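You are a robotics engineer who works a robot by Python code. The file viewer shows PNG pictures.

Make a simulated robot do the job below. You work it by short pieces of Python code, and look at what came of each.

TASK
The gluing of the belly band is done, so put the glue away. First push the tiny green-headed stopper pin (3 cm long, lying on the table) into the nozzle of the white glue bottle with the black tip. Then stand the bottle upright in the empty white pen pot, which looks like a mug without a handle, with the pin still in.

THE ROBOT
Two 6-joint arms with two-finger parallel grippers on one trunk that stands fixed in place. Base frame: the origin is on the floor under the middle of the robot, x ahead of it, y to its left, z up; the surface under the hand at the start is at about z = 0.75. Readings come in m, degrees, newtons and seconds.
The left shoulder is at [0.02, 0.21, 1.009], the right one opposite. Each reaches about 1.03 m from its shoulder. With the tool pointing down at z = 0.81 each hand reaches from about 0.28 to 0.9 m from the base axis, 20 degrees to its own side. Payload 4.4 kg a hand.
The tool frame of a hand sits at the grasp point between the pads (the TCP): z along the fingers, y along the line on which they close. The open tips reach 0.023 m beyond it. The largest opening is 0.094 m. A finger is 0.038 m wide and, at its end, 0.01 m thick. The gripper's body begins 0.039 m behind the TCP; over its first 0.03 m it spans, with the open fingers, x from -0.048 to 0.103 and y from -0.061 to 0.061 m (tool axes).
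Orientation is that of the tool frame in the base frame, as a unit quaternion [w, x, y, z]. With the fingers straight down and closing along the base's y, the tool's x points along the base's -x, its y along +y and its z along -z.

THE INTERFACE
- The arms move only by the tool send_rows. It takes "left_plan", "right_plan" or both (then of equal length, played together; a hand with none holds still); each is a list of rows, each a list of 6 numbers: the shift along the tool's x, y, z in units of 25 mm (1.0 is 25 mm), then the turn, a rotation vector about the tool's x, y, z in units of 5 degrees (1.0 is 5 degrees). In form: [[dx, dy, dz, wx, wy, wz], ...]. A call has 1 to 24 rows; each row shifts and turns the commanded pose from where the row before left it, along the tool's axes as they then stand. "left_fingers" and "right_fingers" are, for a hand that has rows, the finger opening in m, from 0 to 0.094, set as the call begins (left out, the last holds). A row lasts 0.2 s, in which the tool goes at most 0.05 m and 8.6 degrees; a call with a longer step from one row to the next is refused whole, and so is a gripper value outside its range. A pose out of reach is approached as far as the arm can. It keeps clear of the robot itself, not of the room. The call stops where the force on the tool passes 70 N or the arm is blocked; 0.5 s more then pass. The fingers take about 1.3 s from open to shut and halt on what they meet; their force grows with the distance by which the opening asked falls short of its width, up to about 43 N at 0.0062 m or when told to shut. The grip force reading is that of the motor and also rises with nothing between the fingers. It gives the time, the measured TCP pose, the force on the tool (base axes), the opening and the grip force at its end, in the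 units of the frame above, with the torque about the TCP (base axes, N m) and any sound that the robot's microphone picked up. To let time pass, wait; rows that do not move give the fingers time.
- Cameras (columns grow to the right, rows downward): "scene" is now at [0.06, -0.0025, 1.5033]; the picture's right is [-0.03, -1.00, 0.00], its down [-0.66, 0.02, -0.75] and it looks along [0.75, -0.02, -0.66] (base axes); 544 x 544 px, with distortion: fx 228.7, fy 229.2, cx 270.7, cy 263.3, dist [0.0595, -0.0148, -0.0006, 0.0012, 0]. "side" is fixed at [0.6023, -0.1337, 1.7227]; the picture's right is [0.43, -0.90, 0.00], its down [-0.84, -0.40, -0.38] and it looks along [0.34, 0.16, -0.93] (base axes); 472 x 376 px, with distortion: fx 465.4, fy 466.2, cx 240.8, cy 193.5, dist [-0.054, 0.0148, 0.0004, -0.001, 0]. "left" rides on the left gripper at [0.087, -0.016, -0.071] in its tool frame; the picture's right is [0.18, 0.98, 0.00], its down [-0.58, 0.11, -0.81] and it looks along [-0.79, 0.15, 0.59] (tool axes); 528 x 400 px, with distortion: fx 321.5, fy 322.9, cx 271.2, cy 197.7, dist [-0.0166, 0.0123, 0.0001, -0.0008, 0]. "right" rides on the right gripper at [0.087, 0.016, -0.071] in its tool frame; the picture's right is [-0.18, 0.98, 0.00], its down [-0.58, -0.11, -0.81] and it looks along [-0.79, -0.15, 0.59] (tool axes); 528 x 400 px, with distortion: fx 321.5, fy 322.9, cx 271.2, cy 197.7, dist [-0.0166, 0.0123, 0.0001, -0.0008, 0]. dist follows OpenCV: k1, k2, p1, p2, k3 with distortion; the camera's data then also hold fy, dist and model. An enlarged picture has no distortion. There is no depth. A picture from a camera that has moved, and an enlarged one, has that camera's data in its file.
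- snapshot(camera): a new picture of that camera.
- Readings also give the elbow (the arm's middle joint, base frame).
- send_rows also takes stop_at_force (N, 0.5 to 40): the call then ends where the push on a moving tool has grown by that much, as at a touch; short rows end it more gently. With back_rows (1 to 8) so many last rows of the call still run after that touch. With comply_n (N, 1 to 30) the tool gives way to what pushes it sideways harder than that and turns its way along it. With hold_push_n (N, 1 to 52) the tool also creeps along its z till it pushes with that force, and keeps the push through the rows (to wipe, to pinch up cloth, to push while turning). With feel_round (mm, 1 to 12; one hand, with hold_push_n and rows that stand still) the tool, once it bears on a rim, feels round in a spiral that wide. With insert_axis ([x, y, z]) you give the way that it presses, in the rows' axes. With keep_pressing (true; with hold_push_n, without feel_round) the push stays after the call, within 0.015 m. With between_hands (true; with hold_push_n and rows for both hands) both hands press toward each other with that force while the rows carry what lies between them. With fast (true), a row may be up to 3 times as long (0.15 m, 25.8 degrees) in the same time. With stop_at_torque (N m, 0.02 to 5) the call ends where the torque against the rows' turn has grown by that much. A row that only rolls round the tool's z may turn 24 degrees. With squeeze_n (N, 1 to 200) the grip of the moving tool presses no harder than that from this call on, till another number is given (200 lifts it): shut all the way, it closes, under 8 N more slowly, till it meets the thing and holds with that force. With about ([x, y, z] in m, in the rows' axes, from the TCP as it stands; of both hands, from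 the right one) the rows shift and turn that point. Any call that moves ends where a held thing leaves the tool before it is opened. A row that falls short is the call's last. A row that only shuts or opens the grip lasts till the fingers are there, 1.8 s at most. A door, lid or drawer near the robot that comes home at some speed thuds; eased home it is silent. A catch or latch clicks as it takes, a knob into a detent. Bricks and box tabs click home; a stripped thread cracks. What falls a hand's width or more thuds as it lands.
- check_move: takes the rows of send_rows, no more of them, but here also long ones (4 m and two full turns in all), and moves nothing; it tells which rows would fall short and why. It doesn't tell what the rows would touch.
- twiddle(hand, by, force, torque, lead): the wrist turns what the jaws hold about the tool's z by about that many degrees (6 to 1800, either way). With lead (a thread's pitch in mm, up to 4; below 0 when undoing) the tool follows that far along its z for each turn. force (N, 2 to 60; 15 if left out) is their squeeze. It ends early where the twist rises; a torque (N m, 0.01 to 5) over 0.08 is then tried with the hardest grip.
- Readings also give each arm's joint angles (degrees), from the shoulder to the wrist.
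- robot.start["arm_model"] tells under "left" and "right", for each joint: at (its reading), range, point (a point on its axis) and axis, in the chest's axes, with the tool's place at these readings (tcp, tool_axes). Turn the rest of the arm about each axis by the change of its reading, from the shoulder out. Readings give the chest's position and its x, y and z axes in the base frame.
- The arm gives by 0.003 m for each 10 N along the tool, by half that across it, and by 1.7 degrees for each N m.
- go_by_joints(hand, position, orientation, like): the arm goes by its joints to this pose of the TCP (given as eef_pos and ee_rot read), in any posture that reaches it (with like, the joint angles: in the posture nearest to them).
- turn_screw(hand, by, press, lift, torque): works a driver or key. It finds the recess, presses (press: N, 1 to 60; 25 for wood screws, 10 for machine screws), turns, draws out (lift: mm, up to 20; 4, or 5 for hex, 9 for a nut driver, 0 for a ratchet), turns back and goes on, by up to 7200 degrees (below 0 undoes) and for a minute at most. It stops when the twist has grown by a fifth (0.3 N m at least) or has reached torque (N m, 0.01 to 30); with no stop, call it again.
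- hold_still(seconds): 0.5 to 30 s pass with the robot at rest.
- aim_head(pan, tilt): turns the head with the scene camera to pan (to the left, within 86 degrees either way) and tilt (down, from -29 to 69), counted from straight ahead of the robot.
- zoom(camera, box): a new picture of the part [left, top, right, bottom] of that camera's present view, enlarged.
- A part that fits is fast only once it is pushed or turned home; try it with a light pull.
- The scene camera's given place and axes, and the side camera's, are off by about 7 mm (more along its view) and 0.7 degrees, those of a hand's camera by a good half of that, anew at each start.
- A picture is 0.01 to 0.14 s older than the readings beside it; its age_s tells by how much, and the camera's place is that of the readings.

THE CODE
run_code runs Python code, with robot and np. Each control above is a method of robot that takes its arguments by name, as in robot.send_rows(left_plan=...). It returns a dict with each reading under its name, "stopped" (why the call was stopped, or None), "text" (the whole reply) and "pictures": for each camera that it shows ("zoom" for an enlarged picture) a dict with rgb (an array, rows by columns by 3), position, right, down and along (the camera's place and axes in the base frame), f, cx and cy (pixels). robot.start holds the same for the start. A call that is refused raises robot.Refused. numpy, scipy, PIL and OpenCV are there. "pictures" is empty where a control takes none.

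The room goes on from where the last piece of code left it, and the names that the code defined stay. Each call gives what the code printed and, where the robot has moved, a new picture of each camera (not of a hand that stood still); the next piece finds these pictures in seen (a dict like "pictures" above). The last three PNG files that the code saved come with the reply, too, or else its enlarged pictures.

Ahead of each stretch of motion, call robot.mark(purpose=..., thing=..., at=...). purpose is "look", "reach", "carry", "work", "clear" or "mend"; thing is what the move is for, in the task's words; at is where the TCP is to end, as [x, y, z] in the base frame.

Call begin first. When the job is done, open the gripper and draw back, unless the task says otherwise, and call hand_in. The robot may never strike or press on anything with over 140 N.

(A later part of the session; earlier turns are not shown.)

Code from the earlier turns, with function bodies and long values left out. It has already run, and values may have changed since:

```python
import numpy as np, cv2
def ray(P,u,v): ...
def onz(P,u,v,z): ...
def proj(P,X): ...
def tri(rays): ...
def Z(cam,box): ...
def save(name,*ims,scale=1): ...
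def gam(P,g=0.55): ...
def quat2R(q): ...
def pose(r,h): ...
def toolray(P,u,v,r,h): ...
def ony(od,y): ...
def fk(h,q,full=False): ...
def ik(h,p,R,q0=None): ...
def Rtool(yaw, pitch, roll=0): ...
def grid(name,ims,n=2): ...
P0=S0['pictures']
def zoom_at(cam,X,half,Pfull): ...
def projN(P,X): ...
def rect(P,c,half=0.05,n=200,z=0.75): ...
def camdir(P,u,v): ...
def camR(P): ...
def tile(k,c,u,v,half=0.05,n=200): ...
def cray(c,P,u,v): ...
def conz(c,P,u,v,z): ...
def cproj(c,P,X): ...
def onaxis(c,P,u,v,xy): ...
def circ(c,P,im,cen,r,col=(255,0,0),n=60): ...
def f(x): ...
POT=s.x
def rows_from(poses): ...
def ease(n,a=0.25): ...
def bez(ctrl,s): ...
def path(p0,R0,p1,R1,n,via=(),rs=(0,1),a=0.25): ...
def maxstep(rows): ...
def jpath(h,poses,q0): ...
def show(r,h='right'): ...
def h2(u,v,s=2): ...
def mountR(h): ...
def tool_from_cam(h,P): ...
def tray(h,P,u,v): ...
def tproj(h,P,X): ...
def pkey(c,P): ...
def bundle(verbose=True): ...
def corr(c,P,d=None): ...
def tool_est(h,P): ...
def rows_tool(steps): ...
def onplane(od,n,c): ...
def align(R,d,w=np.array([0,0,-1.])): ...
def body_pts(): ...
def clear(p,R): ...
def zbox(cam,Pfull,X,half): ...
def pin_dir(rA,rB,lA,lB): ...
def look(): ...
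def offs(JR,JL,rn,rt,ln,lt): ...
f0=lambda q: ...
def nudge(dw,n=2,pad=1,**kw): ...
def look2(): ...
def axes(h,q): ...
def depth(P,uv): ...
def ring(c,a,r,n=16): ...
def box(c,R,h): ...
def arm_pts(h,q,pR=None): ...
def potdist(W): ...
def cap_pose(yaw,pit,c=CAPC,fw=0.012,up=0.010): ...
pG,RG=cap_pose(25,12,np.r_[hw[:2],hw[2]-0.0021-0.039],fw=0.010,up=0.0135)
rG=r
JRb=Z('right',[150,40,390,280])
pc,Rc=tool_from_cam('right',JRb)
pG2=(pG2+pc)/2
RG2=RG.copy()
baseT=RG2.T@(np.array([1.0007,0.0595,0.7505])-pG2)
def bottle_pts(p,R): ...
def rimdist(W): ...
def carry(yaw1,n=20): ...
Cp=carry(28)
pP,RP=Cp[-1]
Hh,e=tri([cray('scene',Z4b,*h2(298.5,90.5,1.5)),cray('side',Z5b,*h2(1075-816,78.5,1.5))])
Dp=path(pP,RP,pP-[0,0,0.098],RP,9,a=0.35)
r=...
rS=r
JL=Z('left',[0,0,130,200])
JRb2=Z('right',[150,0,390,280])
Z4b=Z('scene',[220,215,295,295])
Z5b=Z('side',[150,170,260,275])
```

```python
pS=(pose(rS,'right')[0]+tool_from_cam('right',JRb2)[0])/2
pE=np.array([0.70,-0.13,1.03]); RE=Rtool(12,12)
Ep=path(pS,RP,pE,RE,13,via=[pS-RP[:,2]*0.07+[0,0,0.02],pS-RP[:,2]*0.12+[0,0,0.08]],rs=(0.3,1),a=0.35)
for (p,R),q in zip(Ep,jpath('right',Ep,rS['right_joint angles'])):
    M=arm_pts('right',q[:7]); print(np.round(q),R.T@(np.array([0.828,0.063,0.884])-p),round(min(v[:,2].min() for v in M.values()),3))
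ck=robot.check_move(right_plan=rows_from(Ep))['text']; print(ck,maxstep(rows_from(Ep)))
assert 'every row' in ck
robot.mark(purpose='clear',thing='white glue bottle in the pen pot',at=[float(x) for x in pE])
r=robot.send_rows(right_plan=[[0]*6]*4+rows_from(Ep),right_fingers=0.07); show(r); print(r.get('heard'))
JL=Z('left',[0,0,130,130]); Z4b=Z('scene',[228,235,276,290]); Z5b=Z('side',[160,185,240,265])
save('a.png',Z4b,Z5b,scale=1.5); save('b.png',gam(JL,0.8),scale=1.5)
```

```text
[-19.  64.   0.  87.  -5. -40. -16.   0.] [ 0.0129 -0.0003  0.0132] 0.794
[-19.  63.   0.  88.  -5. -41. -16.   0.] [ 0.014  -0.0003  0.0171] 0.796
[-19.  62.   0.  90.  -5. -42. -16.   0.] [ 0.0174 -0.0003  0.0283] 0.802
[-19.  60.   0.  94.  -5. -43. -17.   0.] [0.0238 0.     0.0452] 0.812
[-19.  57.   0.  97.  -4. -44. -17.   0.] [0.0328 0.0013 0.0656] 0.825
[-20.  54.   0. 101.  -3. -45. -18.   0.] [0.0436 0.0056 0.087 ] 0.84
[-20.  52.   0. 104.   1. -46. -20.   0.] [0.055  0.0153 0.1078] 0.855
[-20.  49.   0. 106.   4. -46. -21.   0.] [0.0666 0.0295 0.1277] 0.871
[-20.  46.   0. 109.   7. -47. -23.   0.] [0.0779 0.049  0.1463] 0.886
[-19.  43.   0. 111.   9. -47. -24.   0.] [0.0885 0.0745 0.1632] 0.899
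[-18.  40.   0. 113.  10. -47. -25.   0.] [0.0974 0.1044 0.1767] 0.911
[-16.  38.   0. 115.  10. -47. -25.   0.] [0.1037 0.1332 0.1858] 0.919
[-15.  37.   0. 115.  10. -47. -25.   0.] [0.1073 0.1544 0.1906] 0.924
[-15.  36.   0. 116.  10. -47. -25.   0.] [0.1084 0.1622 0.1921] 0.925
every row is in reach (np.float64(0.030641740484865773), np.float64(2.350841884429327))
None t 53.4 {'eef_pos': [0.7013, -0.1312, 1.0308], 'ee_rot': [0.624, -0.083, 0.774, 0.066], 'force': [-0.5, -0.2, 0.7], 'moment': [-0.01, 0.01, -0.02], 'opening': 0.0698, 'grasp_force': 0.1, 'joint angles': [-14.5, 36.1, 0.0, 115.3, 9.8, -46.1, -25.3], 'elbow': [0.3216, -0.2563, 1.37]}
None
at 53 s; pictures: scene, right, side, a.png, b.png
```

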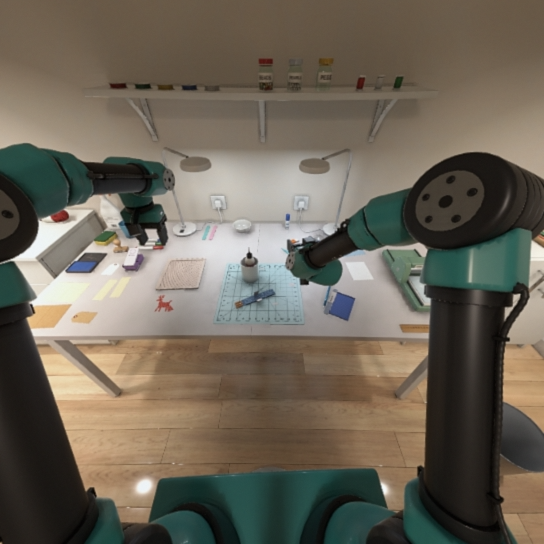

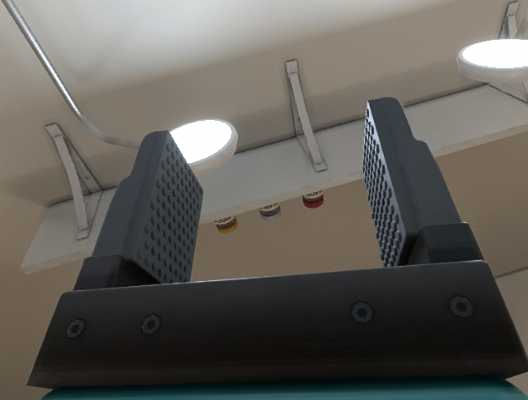

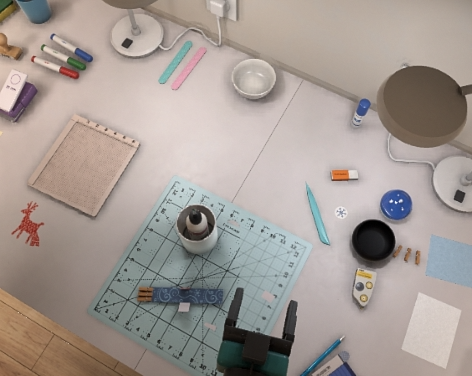

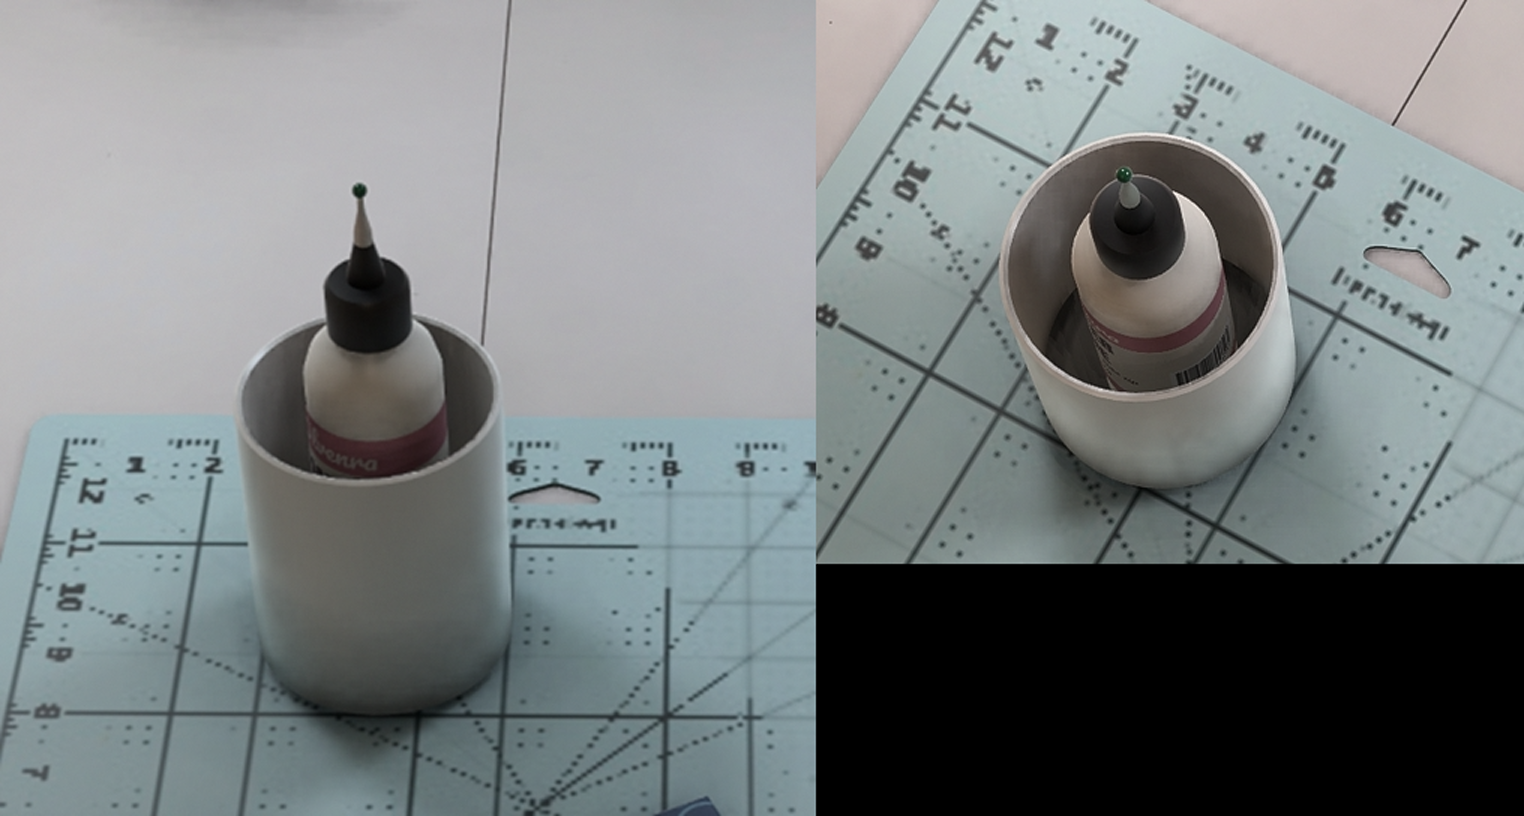

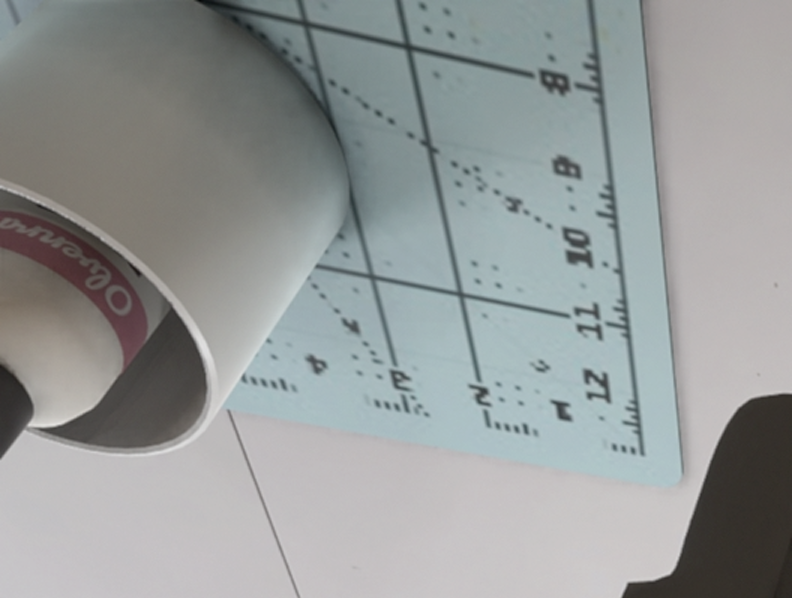

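```python
Hh,e=tri([cray('scene',Z4b,*h2(359.5,190,1.5)),cray('side',Z5b,*h2(1124-816,174.5,1.5))]); print('head',Hh,e)
Ct,e=tri([cray('scene',Z4b,*h2(367,279,1.5)),cray('side',Z5b,*h2(1133-816,215,1.5))]); print('cap top',Ct,e)
a=robot.snapshot(camera='side')['pictures']['side']['rgb'].astype(float); b=P0['side']['rgb'].astype(float)
d=np.abs(a/a.mean()-b/b.mean()).max(2); save('a.png',b.astype(np.uint8),a.astype(np.uint8),np.repeat(np.clip(d*400,0,255)[...,None],3,2).astype(np.uint8))
```

```text
head [0.8271 0.0631 0.9278] [np.float64(3.350558120635887e-05), np.float64(3.350558120633523e-05)]
cap top [0.827  0.0631 0.8959] [np.float64(0.00028475248896053963), np.float64(0.00028475248896055915)]
at 53 s; pictures: a.png
```

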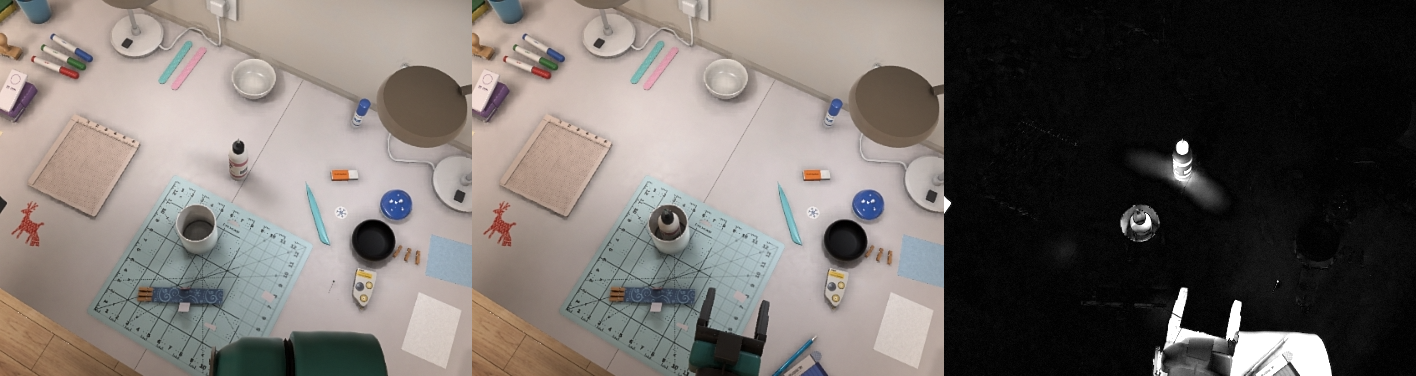

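Request:
hand_in()

```text
Handed in.
```

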